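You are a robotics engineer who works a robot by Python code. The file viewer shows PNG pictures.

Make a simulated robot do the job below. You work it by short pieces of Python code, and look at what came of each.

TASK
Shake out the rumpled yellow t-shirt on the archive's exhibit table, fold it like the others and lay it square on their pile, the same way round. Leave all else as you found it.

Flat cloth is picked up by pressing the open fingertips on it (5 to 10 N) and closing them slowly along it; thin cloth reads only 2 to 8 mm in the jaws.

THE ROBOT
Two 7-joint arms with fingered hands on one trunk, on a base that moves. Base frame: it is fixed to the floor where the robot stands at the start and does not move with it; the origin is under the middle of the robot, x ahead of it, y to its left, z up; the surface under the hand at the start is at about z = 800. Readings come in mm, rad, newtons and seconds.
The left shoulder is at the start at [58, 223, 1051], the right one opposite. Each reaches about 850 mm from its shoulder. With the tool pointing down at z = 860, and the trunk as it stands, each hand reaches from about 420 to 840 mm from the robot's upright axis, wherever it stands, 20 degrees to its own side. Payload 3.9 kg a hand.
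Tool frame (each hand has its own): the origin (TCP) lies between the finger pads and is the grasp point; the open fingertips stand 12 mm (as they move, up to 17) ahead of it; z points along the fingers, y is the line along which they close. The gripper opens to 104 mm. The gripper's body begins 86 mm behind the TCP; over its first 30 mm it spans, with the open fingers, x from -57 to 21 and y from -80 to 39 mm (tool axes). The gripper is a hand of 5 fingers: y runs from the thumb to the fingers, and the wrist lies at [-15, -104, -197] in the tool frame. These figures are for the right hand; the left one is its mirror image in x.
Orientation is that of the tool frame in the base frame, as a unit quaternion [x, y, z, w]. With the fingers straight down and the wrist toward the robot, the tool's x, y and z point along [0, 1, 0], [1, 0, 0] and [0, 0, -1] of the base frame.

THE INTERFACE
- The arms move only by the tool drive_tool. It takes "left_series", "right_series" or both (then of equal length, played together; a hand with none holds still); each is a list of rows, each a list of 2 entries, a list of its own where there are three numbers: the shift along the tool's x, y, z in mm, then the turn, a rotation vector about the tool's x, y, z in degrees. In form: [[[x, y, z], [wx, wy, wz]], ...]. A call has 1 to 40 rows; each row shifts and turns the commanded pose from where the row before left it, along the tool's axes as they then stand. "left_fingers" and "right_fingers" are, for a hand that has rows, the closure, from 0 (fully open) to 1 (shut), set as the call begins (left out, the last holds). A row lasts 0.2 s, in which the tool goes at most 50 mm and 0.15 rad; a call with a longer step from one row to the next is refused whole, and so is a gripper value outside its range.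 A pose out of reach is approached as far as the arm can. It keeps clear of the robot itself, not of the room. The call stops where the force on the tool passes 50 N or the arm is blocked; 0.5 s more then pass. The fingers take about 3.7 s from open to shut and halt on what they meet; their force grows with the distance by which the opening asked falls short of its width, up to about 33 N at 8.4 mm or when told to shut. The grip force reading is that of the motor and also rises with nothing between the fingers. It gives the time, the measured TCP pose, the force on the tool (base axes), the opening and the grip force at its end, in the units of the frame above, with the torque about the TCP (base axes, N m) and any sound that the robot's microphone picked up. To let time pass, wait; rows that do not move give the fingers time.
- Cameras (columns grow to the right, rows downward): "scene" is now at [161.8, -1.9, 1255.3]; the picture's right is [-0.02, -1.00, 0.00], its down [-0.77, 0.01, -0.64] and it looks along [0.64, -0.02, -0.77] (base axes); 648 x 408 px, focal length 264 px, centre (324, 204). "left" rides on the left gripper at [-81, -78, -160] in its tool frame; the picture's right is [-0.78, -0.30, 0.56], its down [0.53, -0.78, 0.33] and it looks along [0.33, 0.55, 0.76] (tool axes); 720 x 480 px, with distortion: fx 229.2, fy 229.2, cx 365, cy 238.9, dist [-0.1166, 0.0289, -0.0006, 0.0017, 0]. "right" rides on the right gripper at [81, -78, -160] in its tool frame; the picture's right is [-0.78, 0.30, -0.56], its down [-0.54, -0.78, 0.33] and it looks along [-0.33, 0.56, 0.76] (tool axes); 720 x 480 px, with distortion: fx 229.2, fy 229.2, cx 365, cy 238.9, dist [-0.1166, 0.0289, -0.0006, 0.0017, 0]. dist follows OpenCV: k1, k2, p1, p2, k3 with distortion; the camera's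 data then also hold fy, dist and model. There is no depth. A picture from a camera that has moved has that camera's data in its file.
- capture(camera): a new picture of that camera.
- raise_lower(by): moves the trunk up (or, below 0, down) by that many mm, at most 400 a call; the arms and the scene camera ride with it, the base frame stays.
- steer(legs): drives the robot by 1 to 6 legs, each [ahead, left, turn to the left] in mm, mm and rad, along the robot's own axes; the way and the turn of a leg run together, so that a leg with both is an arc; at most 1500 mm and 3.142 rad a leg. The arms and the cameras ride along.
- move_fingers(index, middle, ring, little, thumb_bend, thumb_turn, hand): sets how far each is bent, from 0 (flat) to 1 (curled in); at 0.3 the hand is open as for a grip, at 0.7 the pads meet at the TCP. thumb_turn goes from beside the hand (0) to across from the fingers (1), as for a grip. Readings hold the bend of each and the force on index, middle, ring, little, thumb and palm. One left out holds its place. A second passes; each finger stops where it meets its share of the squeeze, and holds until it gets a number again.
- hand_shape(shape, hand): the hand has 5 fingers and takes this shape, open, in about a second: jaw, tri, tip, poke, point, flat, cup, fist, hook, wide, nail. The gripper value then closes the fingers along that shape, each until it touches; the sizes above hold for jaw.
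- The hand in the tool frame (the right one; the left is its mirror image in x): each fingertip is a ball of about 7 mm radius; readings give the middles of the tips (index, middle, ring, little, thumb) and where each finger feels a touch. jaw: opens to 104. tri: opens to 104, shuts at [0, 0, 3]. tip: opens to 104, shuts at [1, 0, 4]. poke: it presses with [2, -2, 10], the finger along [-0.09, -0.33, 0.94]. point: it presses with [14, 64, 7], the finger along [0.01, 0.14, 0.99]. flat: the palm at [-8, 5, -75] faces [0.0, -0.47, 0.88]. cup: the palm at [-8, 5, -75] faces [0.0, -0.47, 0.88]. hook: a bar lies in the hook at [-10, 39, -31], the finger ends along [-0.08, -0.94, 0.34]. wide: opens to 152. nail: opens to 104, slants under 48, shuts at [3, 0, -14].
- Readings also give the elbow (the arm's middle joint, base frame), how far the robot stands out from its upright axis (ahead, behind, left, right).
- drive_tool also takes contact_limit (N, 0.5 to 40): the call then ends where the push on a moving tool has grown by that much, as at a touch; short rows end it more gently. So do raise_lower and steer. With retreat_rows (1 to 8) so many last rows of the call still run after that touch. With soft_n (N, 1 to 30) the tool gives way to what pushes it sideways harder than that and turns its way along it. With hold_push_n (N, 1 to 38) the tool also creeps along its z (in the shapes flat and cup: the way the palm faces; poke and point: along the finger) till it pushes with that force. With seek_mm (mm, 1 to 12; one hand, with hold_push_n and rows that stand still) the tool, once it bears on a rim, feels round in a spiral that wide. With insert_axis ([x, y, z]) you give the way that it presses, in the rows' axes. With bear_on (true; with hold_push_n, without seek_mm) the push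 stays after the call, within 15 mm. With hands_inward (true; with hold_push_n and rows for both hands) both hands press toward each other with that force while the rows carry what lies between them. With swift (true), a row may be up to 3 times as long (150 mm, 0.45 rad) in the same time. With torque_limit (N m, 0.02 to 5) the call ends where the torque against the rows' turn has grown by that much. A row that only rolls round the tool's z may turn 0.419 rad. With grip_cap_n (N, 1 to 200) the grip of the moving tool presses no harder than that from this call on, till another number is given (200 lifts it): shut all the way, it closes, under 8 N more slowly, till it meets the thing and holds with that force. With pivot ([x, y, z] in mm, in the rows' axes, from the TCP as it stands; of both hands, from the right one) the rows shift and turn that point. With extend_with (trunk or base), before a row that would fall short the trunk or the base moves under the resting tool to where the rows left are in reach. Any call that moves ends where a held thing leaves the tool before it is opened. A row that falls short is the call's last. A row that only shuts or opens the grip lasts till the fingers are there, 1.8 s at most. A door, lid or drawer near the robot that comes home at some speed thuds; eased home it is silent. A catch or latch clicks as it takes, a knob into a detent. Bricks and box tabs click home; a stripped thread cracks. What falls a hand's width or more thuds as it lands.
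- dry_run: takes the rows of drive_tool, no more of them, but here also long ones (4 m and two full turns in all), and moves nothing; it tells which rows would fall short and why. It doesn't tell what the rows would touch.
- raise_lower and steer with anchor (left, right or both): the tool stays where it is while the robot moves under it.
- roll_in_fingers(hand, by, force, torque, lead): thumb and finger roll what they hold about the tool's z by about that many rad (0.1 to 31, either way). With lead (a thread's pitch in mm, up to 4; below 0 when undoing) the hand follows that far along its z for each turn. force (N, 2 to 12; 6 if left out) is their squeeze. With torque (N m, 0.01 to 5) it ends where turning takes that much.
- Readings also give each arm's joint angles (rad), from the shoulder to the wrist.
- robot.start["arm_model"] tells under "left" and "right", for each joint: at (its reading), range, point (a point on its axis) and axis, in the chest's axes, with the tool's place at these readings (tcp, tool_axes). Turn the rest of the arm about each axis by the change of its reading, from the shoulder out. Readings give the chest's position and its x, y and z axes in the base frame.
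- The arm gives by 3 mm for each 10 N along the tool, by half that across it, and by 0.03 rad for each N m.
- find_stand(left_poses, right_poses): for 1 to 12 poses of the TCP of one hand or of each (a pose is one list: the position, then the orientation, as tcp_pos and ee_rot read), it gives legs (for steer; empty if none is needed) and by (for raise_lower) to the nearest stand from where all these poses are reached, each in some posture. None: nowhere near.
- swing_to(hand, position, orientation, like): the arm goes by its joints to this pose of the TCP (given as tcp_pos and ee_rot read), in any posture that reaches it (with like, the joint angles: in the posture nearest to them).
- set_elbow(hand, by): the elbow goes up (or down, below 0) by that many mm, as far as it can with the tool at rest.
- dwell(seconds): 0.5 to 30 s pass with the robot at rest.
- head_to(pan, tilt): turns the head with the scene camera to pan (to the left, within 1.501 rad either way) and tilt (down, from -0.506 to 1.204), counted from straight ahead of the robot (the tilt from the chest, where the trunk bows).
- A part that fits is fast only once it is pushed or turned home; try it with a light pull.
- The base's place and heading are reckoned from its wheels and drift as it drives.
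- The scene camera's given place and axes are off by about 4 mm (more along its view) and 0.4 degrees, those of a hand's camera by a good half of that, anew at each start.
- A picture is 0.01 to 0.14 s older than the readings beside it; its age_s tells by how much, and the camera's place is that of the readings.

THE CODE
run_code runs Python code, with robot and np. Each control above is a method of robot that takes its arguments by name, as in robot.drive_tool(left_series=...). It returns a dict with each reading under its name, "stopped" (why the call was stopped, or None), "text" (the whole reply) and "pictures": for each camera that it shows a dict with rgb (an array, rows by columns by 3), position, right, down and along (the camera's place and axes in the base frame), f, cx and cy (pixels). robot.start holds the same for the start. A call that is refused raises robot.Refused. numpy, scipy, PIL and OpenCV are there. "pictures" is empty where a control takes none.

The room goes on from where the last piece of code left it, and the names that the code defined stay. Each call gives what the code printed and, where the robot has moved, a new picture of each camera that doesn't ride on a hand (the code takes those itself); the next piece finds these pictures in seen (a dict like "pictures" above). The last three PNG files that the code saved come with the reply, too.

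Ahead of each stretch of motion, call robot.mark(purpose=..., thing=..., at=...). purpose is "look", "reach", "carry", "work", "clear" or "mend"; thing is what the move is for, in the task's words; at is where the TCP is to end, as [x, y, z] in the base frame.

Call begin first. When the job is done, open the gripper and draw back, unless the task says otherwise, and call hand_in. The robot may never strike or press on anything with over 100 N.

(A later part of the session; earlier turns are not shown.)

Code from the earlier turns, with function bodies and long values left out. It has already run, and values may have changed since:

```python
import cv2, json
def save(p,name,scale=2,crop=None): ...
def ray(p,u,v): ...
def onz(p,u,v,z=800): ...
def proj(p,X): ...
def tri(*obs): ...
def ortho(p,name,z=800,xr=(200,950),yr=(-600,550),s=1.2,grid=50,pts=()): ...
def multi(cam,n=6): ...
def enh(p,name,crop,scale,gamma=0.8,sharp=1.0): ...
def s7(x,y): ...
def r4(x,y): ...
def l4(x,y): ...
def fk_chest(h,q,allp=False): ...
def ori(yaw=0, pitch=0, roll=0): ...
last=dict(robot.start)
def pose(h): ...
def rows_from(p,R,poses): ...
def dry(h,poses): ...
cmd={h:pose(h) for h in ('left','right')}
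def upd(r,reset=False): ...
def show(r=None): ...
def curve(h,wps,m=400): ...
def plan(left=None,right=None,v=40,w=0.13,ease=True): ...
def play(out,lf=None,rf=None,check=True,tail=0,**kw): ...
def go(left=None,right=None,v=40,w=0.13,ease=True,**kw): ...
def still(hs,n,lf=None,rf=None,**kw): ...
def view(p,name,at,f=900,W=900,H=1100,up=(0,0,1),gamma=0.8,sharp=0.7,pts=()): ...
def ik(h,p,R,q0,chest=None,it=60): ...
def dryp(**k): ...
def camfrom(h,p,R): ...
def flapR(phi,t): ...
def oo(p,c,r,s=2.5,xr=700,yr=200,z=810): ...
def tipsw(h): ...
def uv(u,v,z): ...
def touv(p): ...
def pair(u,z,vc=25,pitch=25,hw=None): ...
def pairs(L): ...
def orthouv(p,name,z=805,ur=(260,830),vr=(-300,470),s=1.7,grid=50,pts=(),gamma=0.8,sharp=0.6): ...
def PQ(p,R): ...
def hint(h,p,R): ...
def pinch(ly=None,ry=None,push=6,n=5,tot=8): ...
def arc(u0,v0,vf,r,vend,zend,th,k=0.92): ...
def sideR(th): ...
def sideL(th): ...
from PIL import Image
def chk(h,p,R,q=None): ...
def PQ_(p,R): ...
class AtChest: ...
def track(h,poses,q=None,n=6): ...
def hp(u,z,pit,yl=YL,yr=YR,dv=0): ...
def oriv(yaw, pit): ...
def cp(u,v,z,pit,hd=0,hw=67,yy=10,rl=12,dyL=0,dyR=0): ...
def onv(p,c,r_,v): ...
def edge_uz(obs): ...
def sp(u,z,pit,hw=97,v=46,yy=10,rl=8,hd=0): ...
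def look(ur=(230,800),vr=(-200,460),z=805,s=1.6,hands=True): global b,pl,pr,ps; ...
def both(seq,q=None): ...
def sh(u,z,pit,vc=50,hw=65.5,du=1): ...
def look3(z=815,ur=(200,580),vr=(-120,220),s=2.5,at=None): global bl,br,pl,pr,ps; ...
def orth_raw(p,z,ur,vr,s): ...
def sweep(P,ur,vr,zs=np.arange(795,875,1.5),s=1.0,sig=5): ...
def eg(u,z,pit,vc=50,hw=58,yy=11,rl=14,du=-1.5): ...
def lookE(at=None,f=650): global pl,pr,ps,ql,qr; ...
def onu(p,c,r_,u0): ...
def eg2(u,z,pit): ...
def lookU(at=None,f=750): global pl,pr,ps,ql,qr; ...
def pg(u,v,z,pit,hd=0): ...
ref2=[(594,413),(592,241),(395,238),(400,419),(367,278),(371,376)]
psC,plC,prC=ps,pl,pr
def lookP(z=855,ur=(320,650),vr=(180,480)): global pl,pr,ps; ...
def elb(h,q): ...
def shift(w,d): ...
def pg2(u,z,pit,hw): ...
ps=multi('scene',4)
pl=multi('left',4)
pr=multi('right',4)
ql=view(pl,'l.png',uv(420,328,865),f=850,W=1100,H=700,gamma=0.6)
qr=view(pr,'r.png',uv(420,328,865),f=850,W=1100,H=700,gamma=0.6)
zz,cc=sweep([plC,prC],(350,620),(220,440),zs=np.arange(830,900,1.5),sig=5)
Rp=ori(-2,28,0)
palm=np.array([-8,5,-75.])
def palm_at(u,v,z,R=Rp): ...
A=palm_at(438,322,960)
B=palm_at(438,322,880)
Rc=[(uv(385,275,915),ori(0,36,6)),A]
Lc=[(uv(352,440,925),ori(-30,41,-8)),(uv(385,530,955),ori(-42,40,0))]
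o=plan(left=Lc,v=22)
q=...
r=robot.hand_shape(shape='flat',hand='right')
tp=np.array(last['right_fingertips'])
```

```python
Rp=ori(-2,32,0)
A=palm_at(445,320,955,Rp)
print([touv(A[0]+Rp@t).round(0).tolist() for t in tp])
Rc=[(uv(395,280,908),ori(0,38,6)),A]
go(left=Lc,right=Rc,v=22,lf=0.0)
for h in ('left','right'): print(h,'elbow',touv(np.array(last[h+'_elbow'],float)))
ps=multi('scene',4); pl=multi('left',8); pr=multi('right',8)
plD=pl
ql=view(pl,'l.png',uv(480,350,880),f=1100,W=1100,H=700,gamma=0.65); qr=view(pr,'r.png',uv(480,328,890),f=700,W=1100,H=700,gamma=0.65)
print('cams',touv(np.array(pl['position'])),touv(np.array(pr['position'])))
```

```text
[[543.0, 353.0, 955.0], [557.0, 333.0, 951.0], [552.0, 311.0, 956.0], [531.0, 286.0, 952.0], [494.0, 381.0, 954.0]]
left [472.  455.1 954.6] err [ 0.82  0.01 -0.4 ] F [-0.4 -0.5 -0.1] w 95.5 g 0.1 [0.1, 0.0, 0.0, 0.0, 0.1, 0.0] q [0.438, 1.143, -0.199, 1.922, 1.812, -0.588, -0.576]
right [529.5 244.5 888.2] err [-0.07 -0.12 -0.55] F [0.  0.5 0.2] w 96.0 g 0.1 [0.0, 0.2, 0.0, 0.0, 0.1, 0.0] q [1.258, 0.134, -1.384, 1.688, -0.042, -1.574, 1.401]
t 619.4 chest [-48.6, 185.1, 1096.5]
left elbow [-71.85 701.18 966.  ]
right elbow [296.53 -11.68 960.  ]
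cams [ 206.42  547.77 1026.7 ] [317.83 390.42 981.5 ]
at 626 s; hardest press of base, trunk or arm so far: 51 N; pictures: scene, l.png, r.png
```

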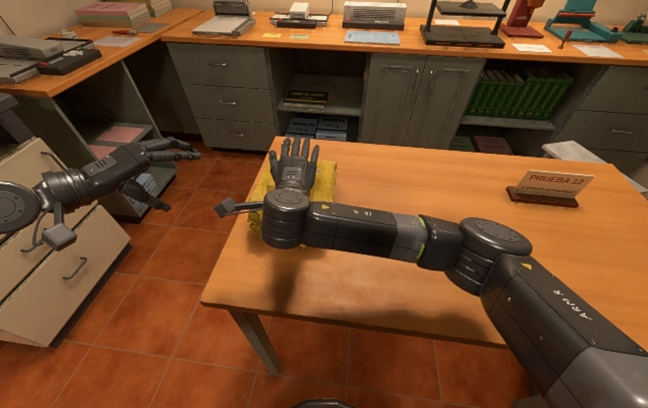

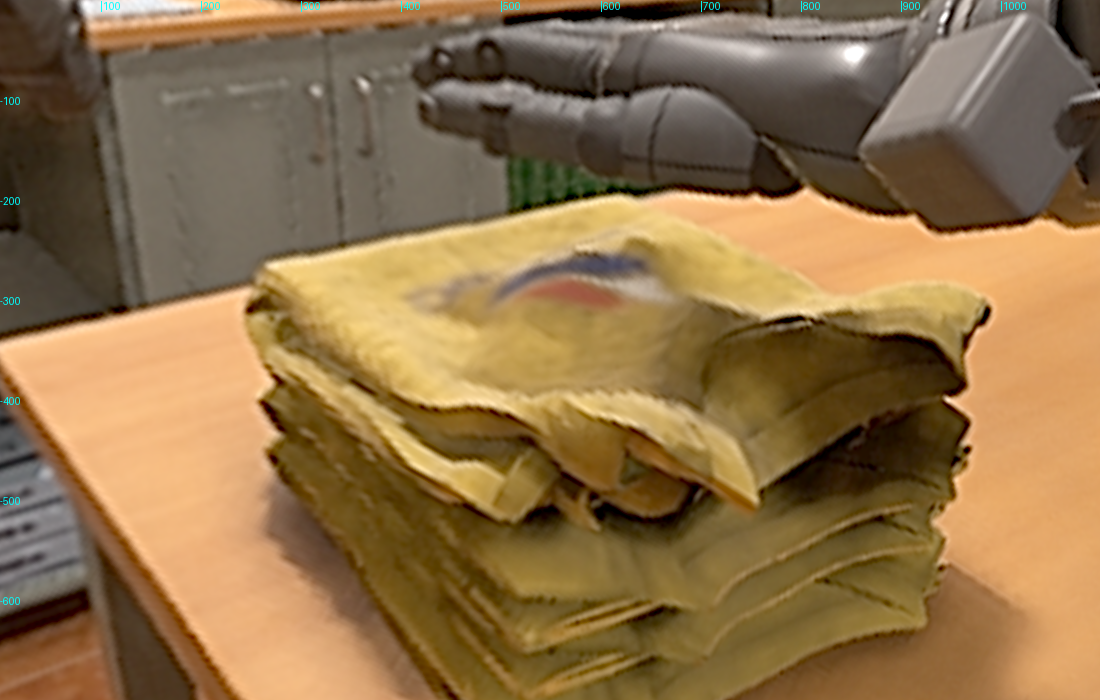

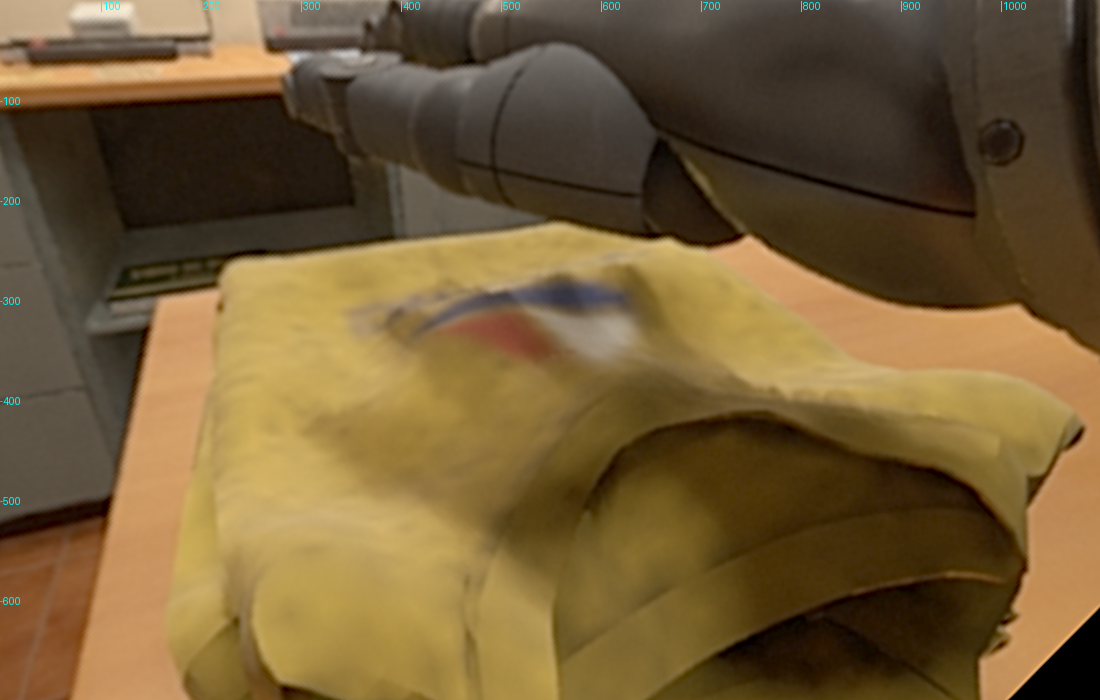

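```python
robot.mark(purpose='work',thing='folded yellow t-shirt on the pile',at=palm_at(445,320,885,Rp)[0].tolist())
go(right=[palm_at(445,320,930,Rp)],v=9)
go(right=[palm_at(445,320,880,Rp)],v=4,ease=False,contact_limit=6)
p,R=pose('right'); print('palm',touv(p+R@palm),[touv(t).round(0).tolist() for t in tipsw('right')],'elbow',touv(np.array(last['right_elbow'],float)))
pl=multi('left',6); pr=multi('right',6)
ql=view(pl,'l.png',uv(480,350,880),f=1100,W=1100,H=700,gamma=0.65); qr=view(pr,'r.png',uv(480,328,890),f=700,W=1100,H=700,gamma=0.65)
```

```text
left [472.  455.2 954.6] err [ 0.82  0.11 -0.4 ] F [-0.5 -0.1  0. ] w 95.5 g 0.0 [0.1, 0.0, 0.1, 0.0, 0.1, 0.1] q [0.438, 1.143, -0.199, 1.922, 1.812, -0.588, -0.576]
right [529.5 244.6 863.1] err [-0.07 -0.02 -0.65] F [0.2 0.7 0.3] w 96.0 g 0.1 [0.0, 0.0, 0.1, 0.1, 0.1, 0.1] q [1.216, 0.136, -1.407, 1.662, -0.086, -1.541, 1.428]
t 627.9 chest [-48.6, 185.1, 1096.5]
STOPPED stopped in row 13 (right hand): the force on the tool changed by as much as was asked; the commanded pose now lies on the row's line, as far along as the tool got
left [471.9 455.1 954.5] err [0. 0. 0.] F [-0.3 -0.1  0.1] w 95.5 g 0.1 [0.0, 0.0, 0.0, 0.0, 0.1, 0.0] q [0.438, 1.141, -0.201, 1.92, 1.812, -0.59, -0.578]
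right [530.4 245.4 817.5] err [0. 0. 0.] F [-0.7  0.   3.5] w 96.0 g 0.1 [0.0, 0.0, 0.0, 0.0, 0.0, 0.0] q [1.154, 0.133, -1.457, 1.59, -0.152, -1.47, 1.494]
t 631.8 chest [-49.1, 185.0, 1096.6]
palm [446.05 320.53 883.86] [[546.0, 356.0, 889.0], [560.0, 335.0, 889.0], [554.0, 311.0, 888.0], [532.0, 286.0, 887.0], [497.0, 376.0, 886.0]] elbow [280.78 -14.46 928.  ]
at 636 s; hardest press of base, trunk or arm so far: 51 N; pictures: scene, l.png, r.png
```

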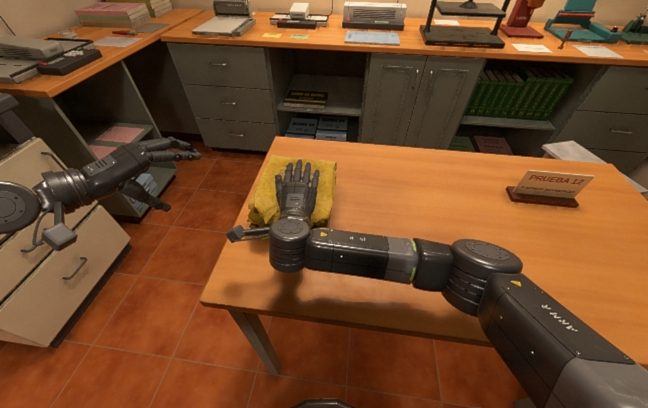

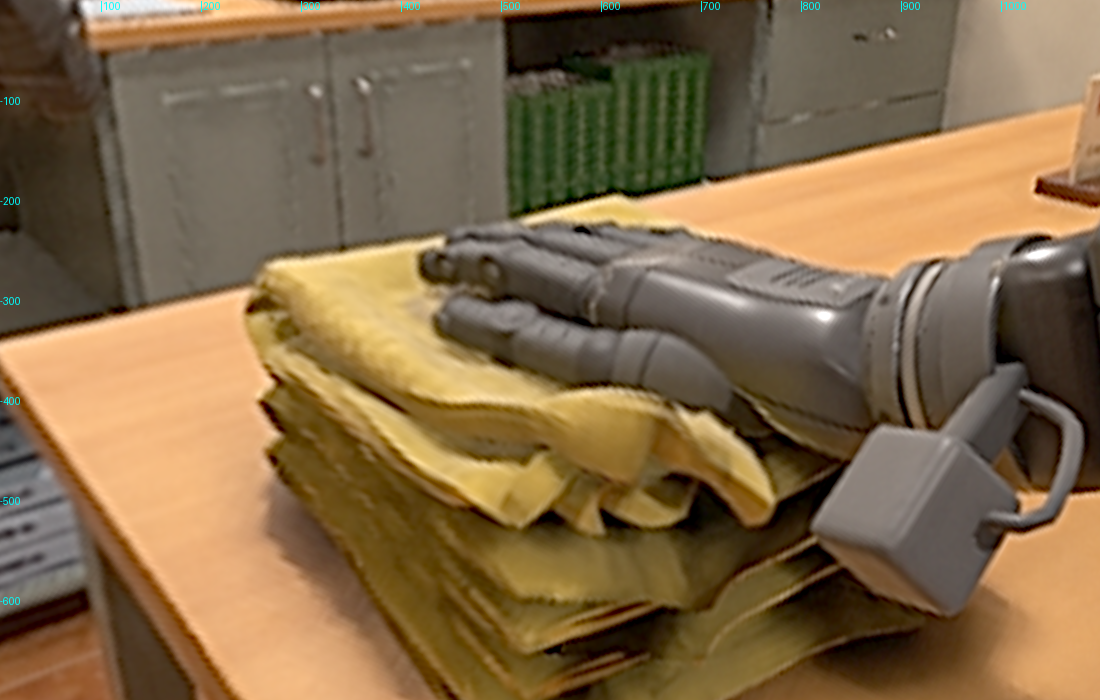

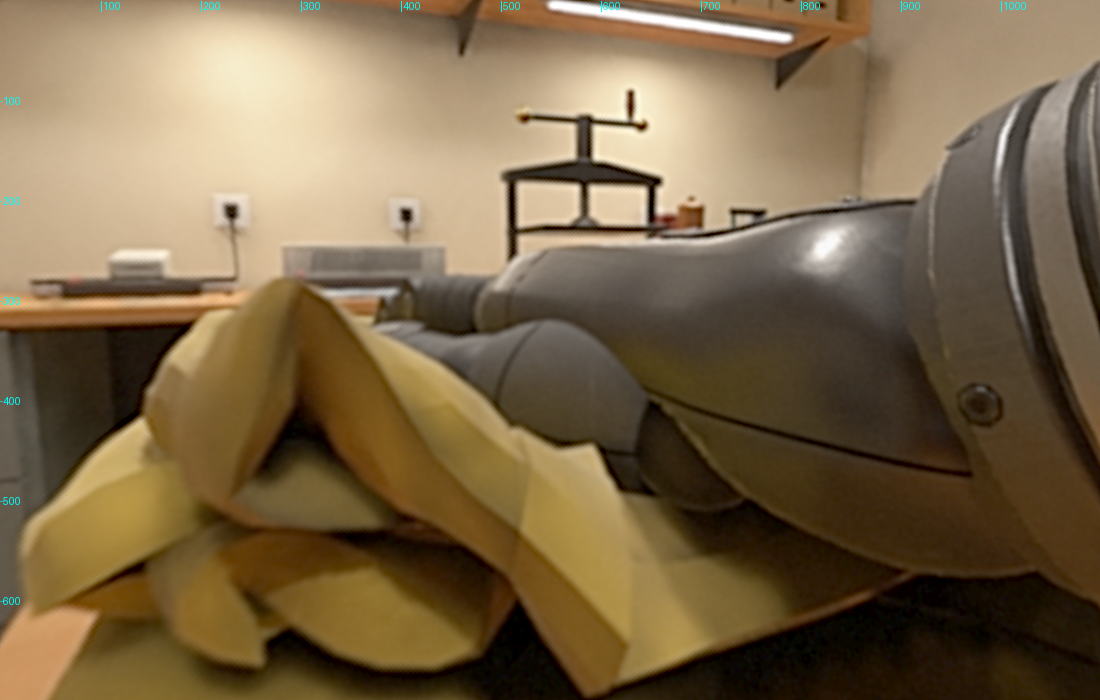

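```python
p0=touv(cmd['right'][0])
Rc=[(uv(p0[0],p0[1],p0[2]+45),Rp),(uv(p0[0]-10,p0[1]-40,p0[2]+95),ori(2,32,0)),(uv(430,90,950),ori(25,35,0))]
print(dryp(right=Rc,v=24))
o=plan(right=Rc,v=24); q=last['right_joint angles']
for p,R in o['right']: q,e=ik('right',p,R,q)
print(elb('right',q),q.round(2))
robot.mark(purpose='clear',thing='folded yellow t-shirt on the pile',at=Rc[-1][0].tolist())
go(right=Rc,v=24)
for h in ('left','right'): print(h,'elbow',touv(np.array(last[h+'_elbow'],float)))
ps=multi('scene',8); pl=multi('left',8); pr=multi('right',8)
orthouv(ps,'o.png',z=890,ur=(320,650),vr=(180,480),s=3,pts=ref2)
ql=view(pl,'l.png',uv(480,350,880),f=1100,W=1100,H=700,gamma=0.65); qr=view(pr,'r.png',uv(480,310,860),f=1100,W=1100,H=700,gamma=0.65)
print('cams',touv(np.array(pl['position'])),touv(np.array(pr['position'])))
```

```text
(14, ['every row is in reach', ('right', [1.21, 1.23, -1.21, 2.34, 0.37, -0.73, 1.13], np.float64(0.0))])
(array([ 163., -317., 1043.]), array([ 276.,  -36., 1052.])) [ 1.21  1.23 -1.21  2.34  0.37 -0.73  1.13]
left [471.6 454.4 955. ] err [-0.3 -0.7  0.5] F [-0.3 -0.5 -0.2] w 95.5 g 0.1 [0.1, 0.0, 0.1, 0.0, 0.0, 0.0] q [0.436, 1.141, -0.197, 1.918, 1.815, -0.59, -0.581]
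right [436.8  13.4 949.9] err [-2.3  -0.56 -0.1 ] F [0.  0.4 0. ] w 96.0 g 0.0 [0.0, 0.1, 0.0, 0.0, 0.1, 0.1] q [1.189, 1.234, -1.18, 2.36, 0.37, -0.745, 1.115]
t 642.1 chest [-49.5, 183.3, 1096.7]
left elbow [-71.85 701.18 966.  ]
right elbow [ 162.97 -319.56 1039.  ]
cams [ 206.16  546.91 1027.1 ] [ 254.23   66.96 1034.8 ]
at 650 s; hardest press of base, trunk or arm so far: 51 N; pictures: scene, o.png, l.png, r.png
```

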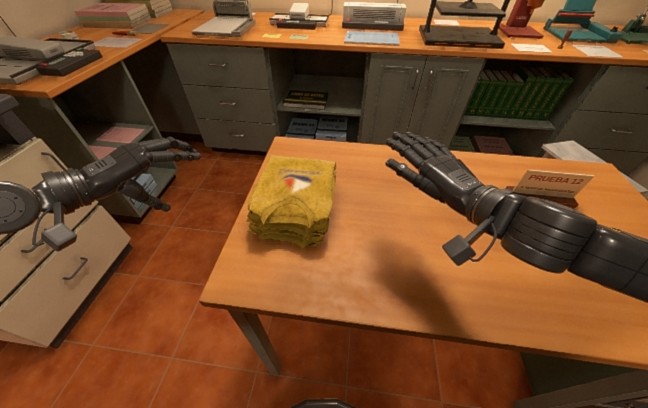

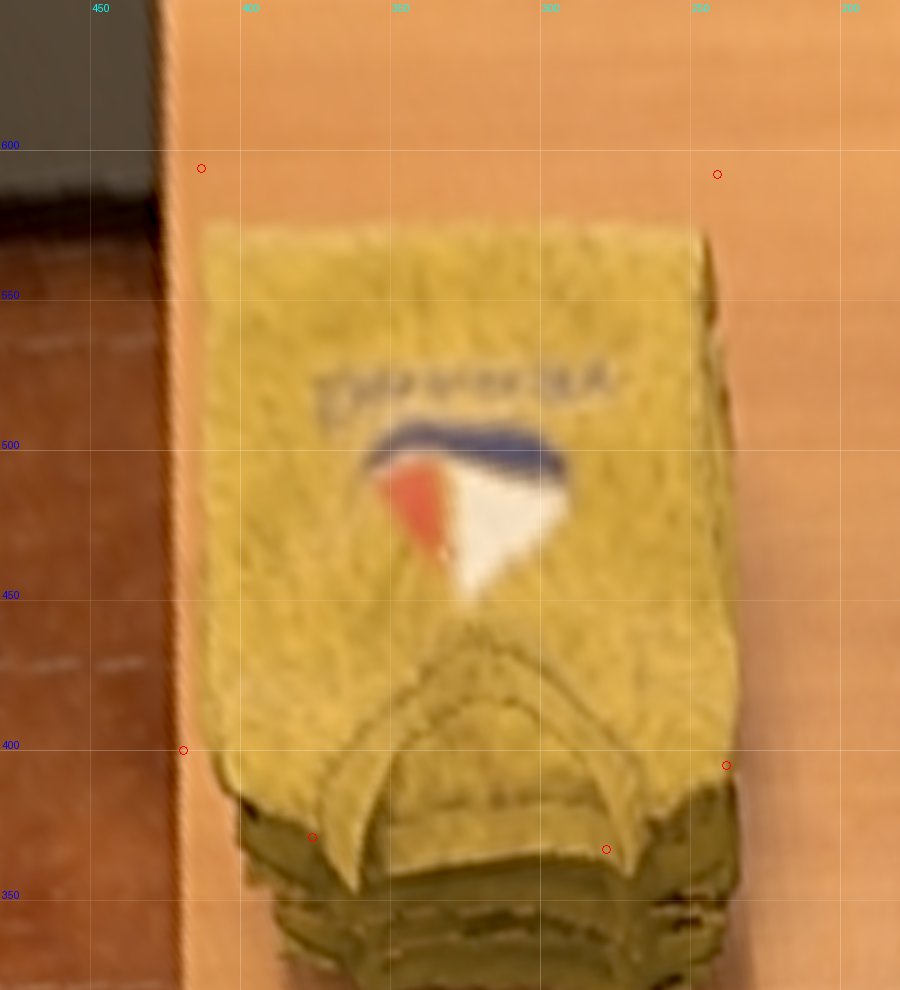

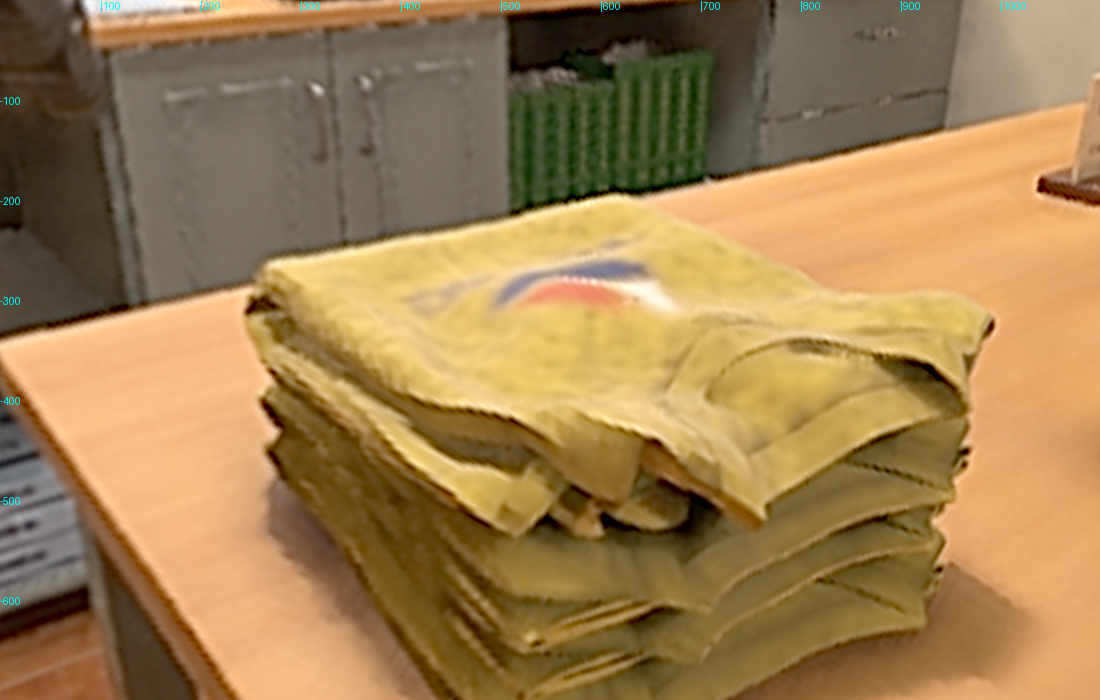

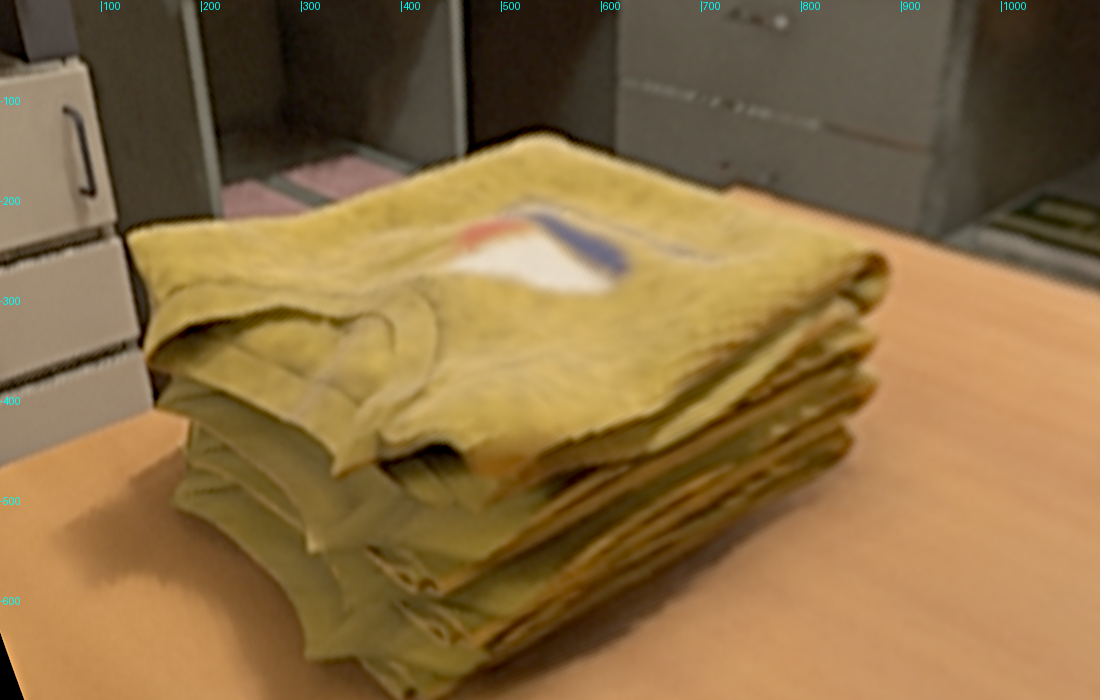

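```python
M={}
for n,a,b_ in [('farL',(264,264),(540,131)),('farR',(620,196),(882,255)),('shL',(572,400),(128,235)),('shR',(993,320),(490,468)),('tipL',(762,522),(150,362)),('tipR',(968,410),(337,473)),('p3 tipL',(700,607),(157,407)),('p3 tipR',(953,495),(312,548)),('hull L',(495,305),(515,212)),('hull R',(645,268),(628,268))]:
    X,e=tri((ql,*a),(qr,*b_)); M[n]=touv(X); print(n,touv(X).round(1),e)
c=np.mean([M[k] for k in ('farL','farR','shL','shR')],0); print('centre',c.round(1),'pile',np.mean(ref2[:4],0))
ax=(M['farL']+M['farR']-M['shL']-M['shR'])/2; print('heading',np.degrees(np.arctan2(ax[1],ax[0])).round(1),'len',np.hypot(*ax[:2]).round(0))
p1=ps
r=robot.dwell(seconds=3); upd(r); show(r)
ps=multi('scene',8); pl2=multi('left',8)
d=np.abs(cv2.GaussianBlur(pl2['rgb'].astype(np.float32),(0,0),1)-cv2.GaussianBlur(pl['rgb'].astype(np.float32),(0,0),1)).max(2); print('change',d.max(),(d>25).sum())
orthouv(ps,'o.png',z=803,ur=(180,820),vr=(-480,480),s=1.1)
orthouv(robot.start['pictures']['scene'],'l.png',z=803,ur=(180,820),vr=(-480,480),s=1.1)
Image.fromarray(ps['rgb']).resize((1296,816),Image.BICUBIC).save('r.png')
```

```text
farL [569. 412. 897.] [0.8, 0.8]
farR [573.2 243.6 891.7] [2.8, 2.8]
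shL [386.  407.1 907.1] [8.0, 8.0]
shR [391.5 234.4 891.2] [1.5, 1.5]
tipL [366.2 365.6 876.2] [1.0, 1.0]
tipR [372.3 272.7 878.4] [0.4, 0.4]
p3 tipL [371.3 379.7 852.6] [1.6, 1.6]
p3 tipR [367.4 280.4 853.6] [1.0, 1.0]
hull L [504.7 355.8 890.3] [0.6, 0.6]
hull R [499.  292.6 891.1] [0.7, 0.7]
centre [479.9 324.3 896.8] pile [495.25 327.75]
heading 2.2 len 183.0
left [471.6 454.4 955. ] err [-0.3 -0.7  0.5] F [-0.6 -0.3 -0.3] w 95.5 g 0.1 [0.0, 0.0, 0.1, 0.0, 0.0, 0.1] q [0.436, 1.141, -0.197, 1.918, 1.815, -0.59, -0.581]
right [437.6  13.9 950.2] err [-1.5  -0.06  0.2 ] F [ 0.1  0.6 -0.1] w 96.0 g 0.1 [0.0, 0.0, 0.1, 0.0, 0.0, 0.1] q [1.19, 1.23, -1.18, 2.356, 0.372, -0.749, 1.114]
t 655.3 chest [-49.5, 183.3, 1096.7]
change 6.578697 0
at 661 s; hardest press of base, trunk or arm so far: 51 N; pictures: scene, o.png, l.png, r.png
```

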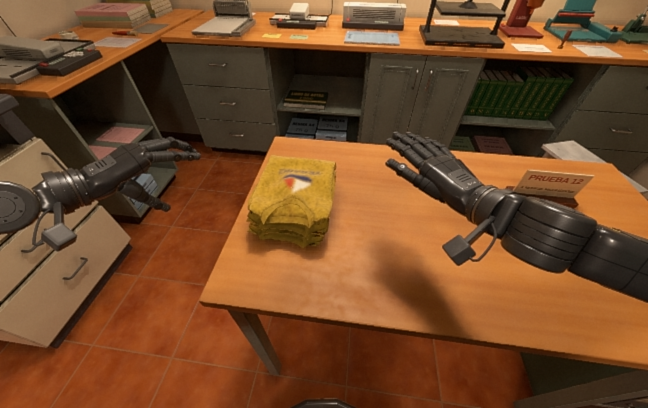

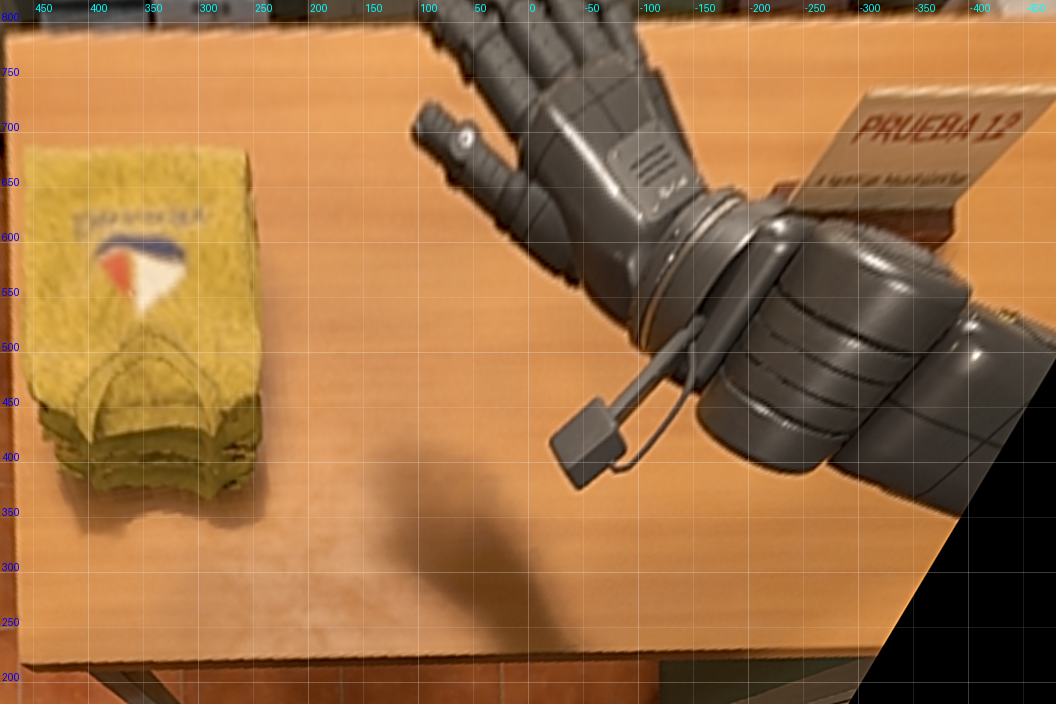

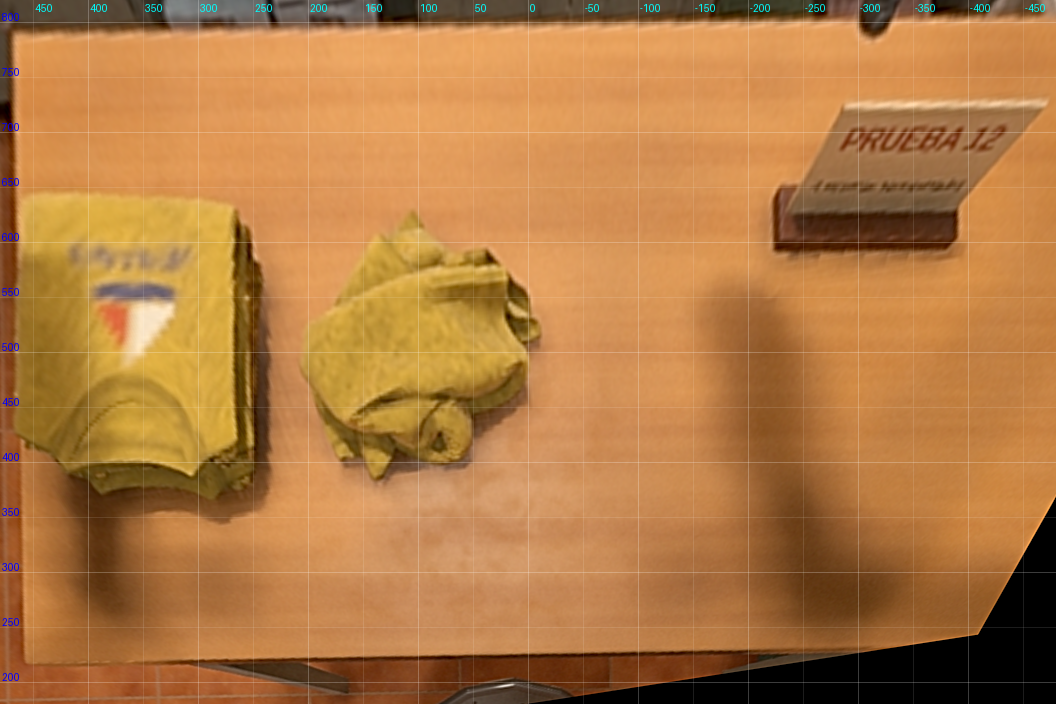

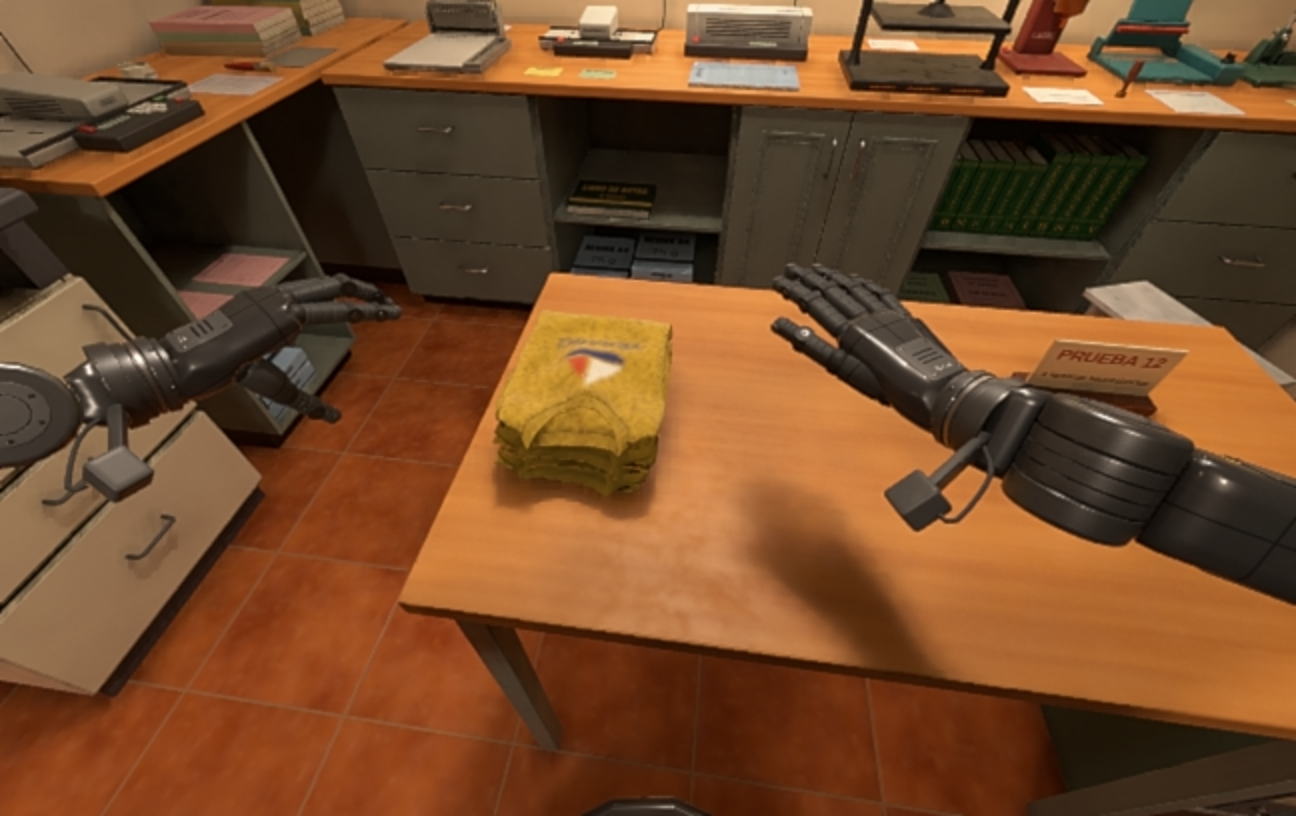

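Request:
hand_in()

```text
Handed in.
```

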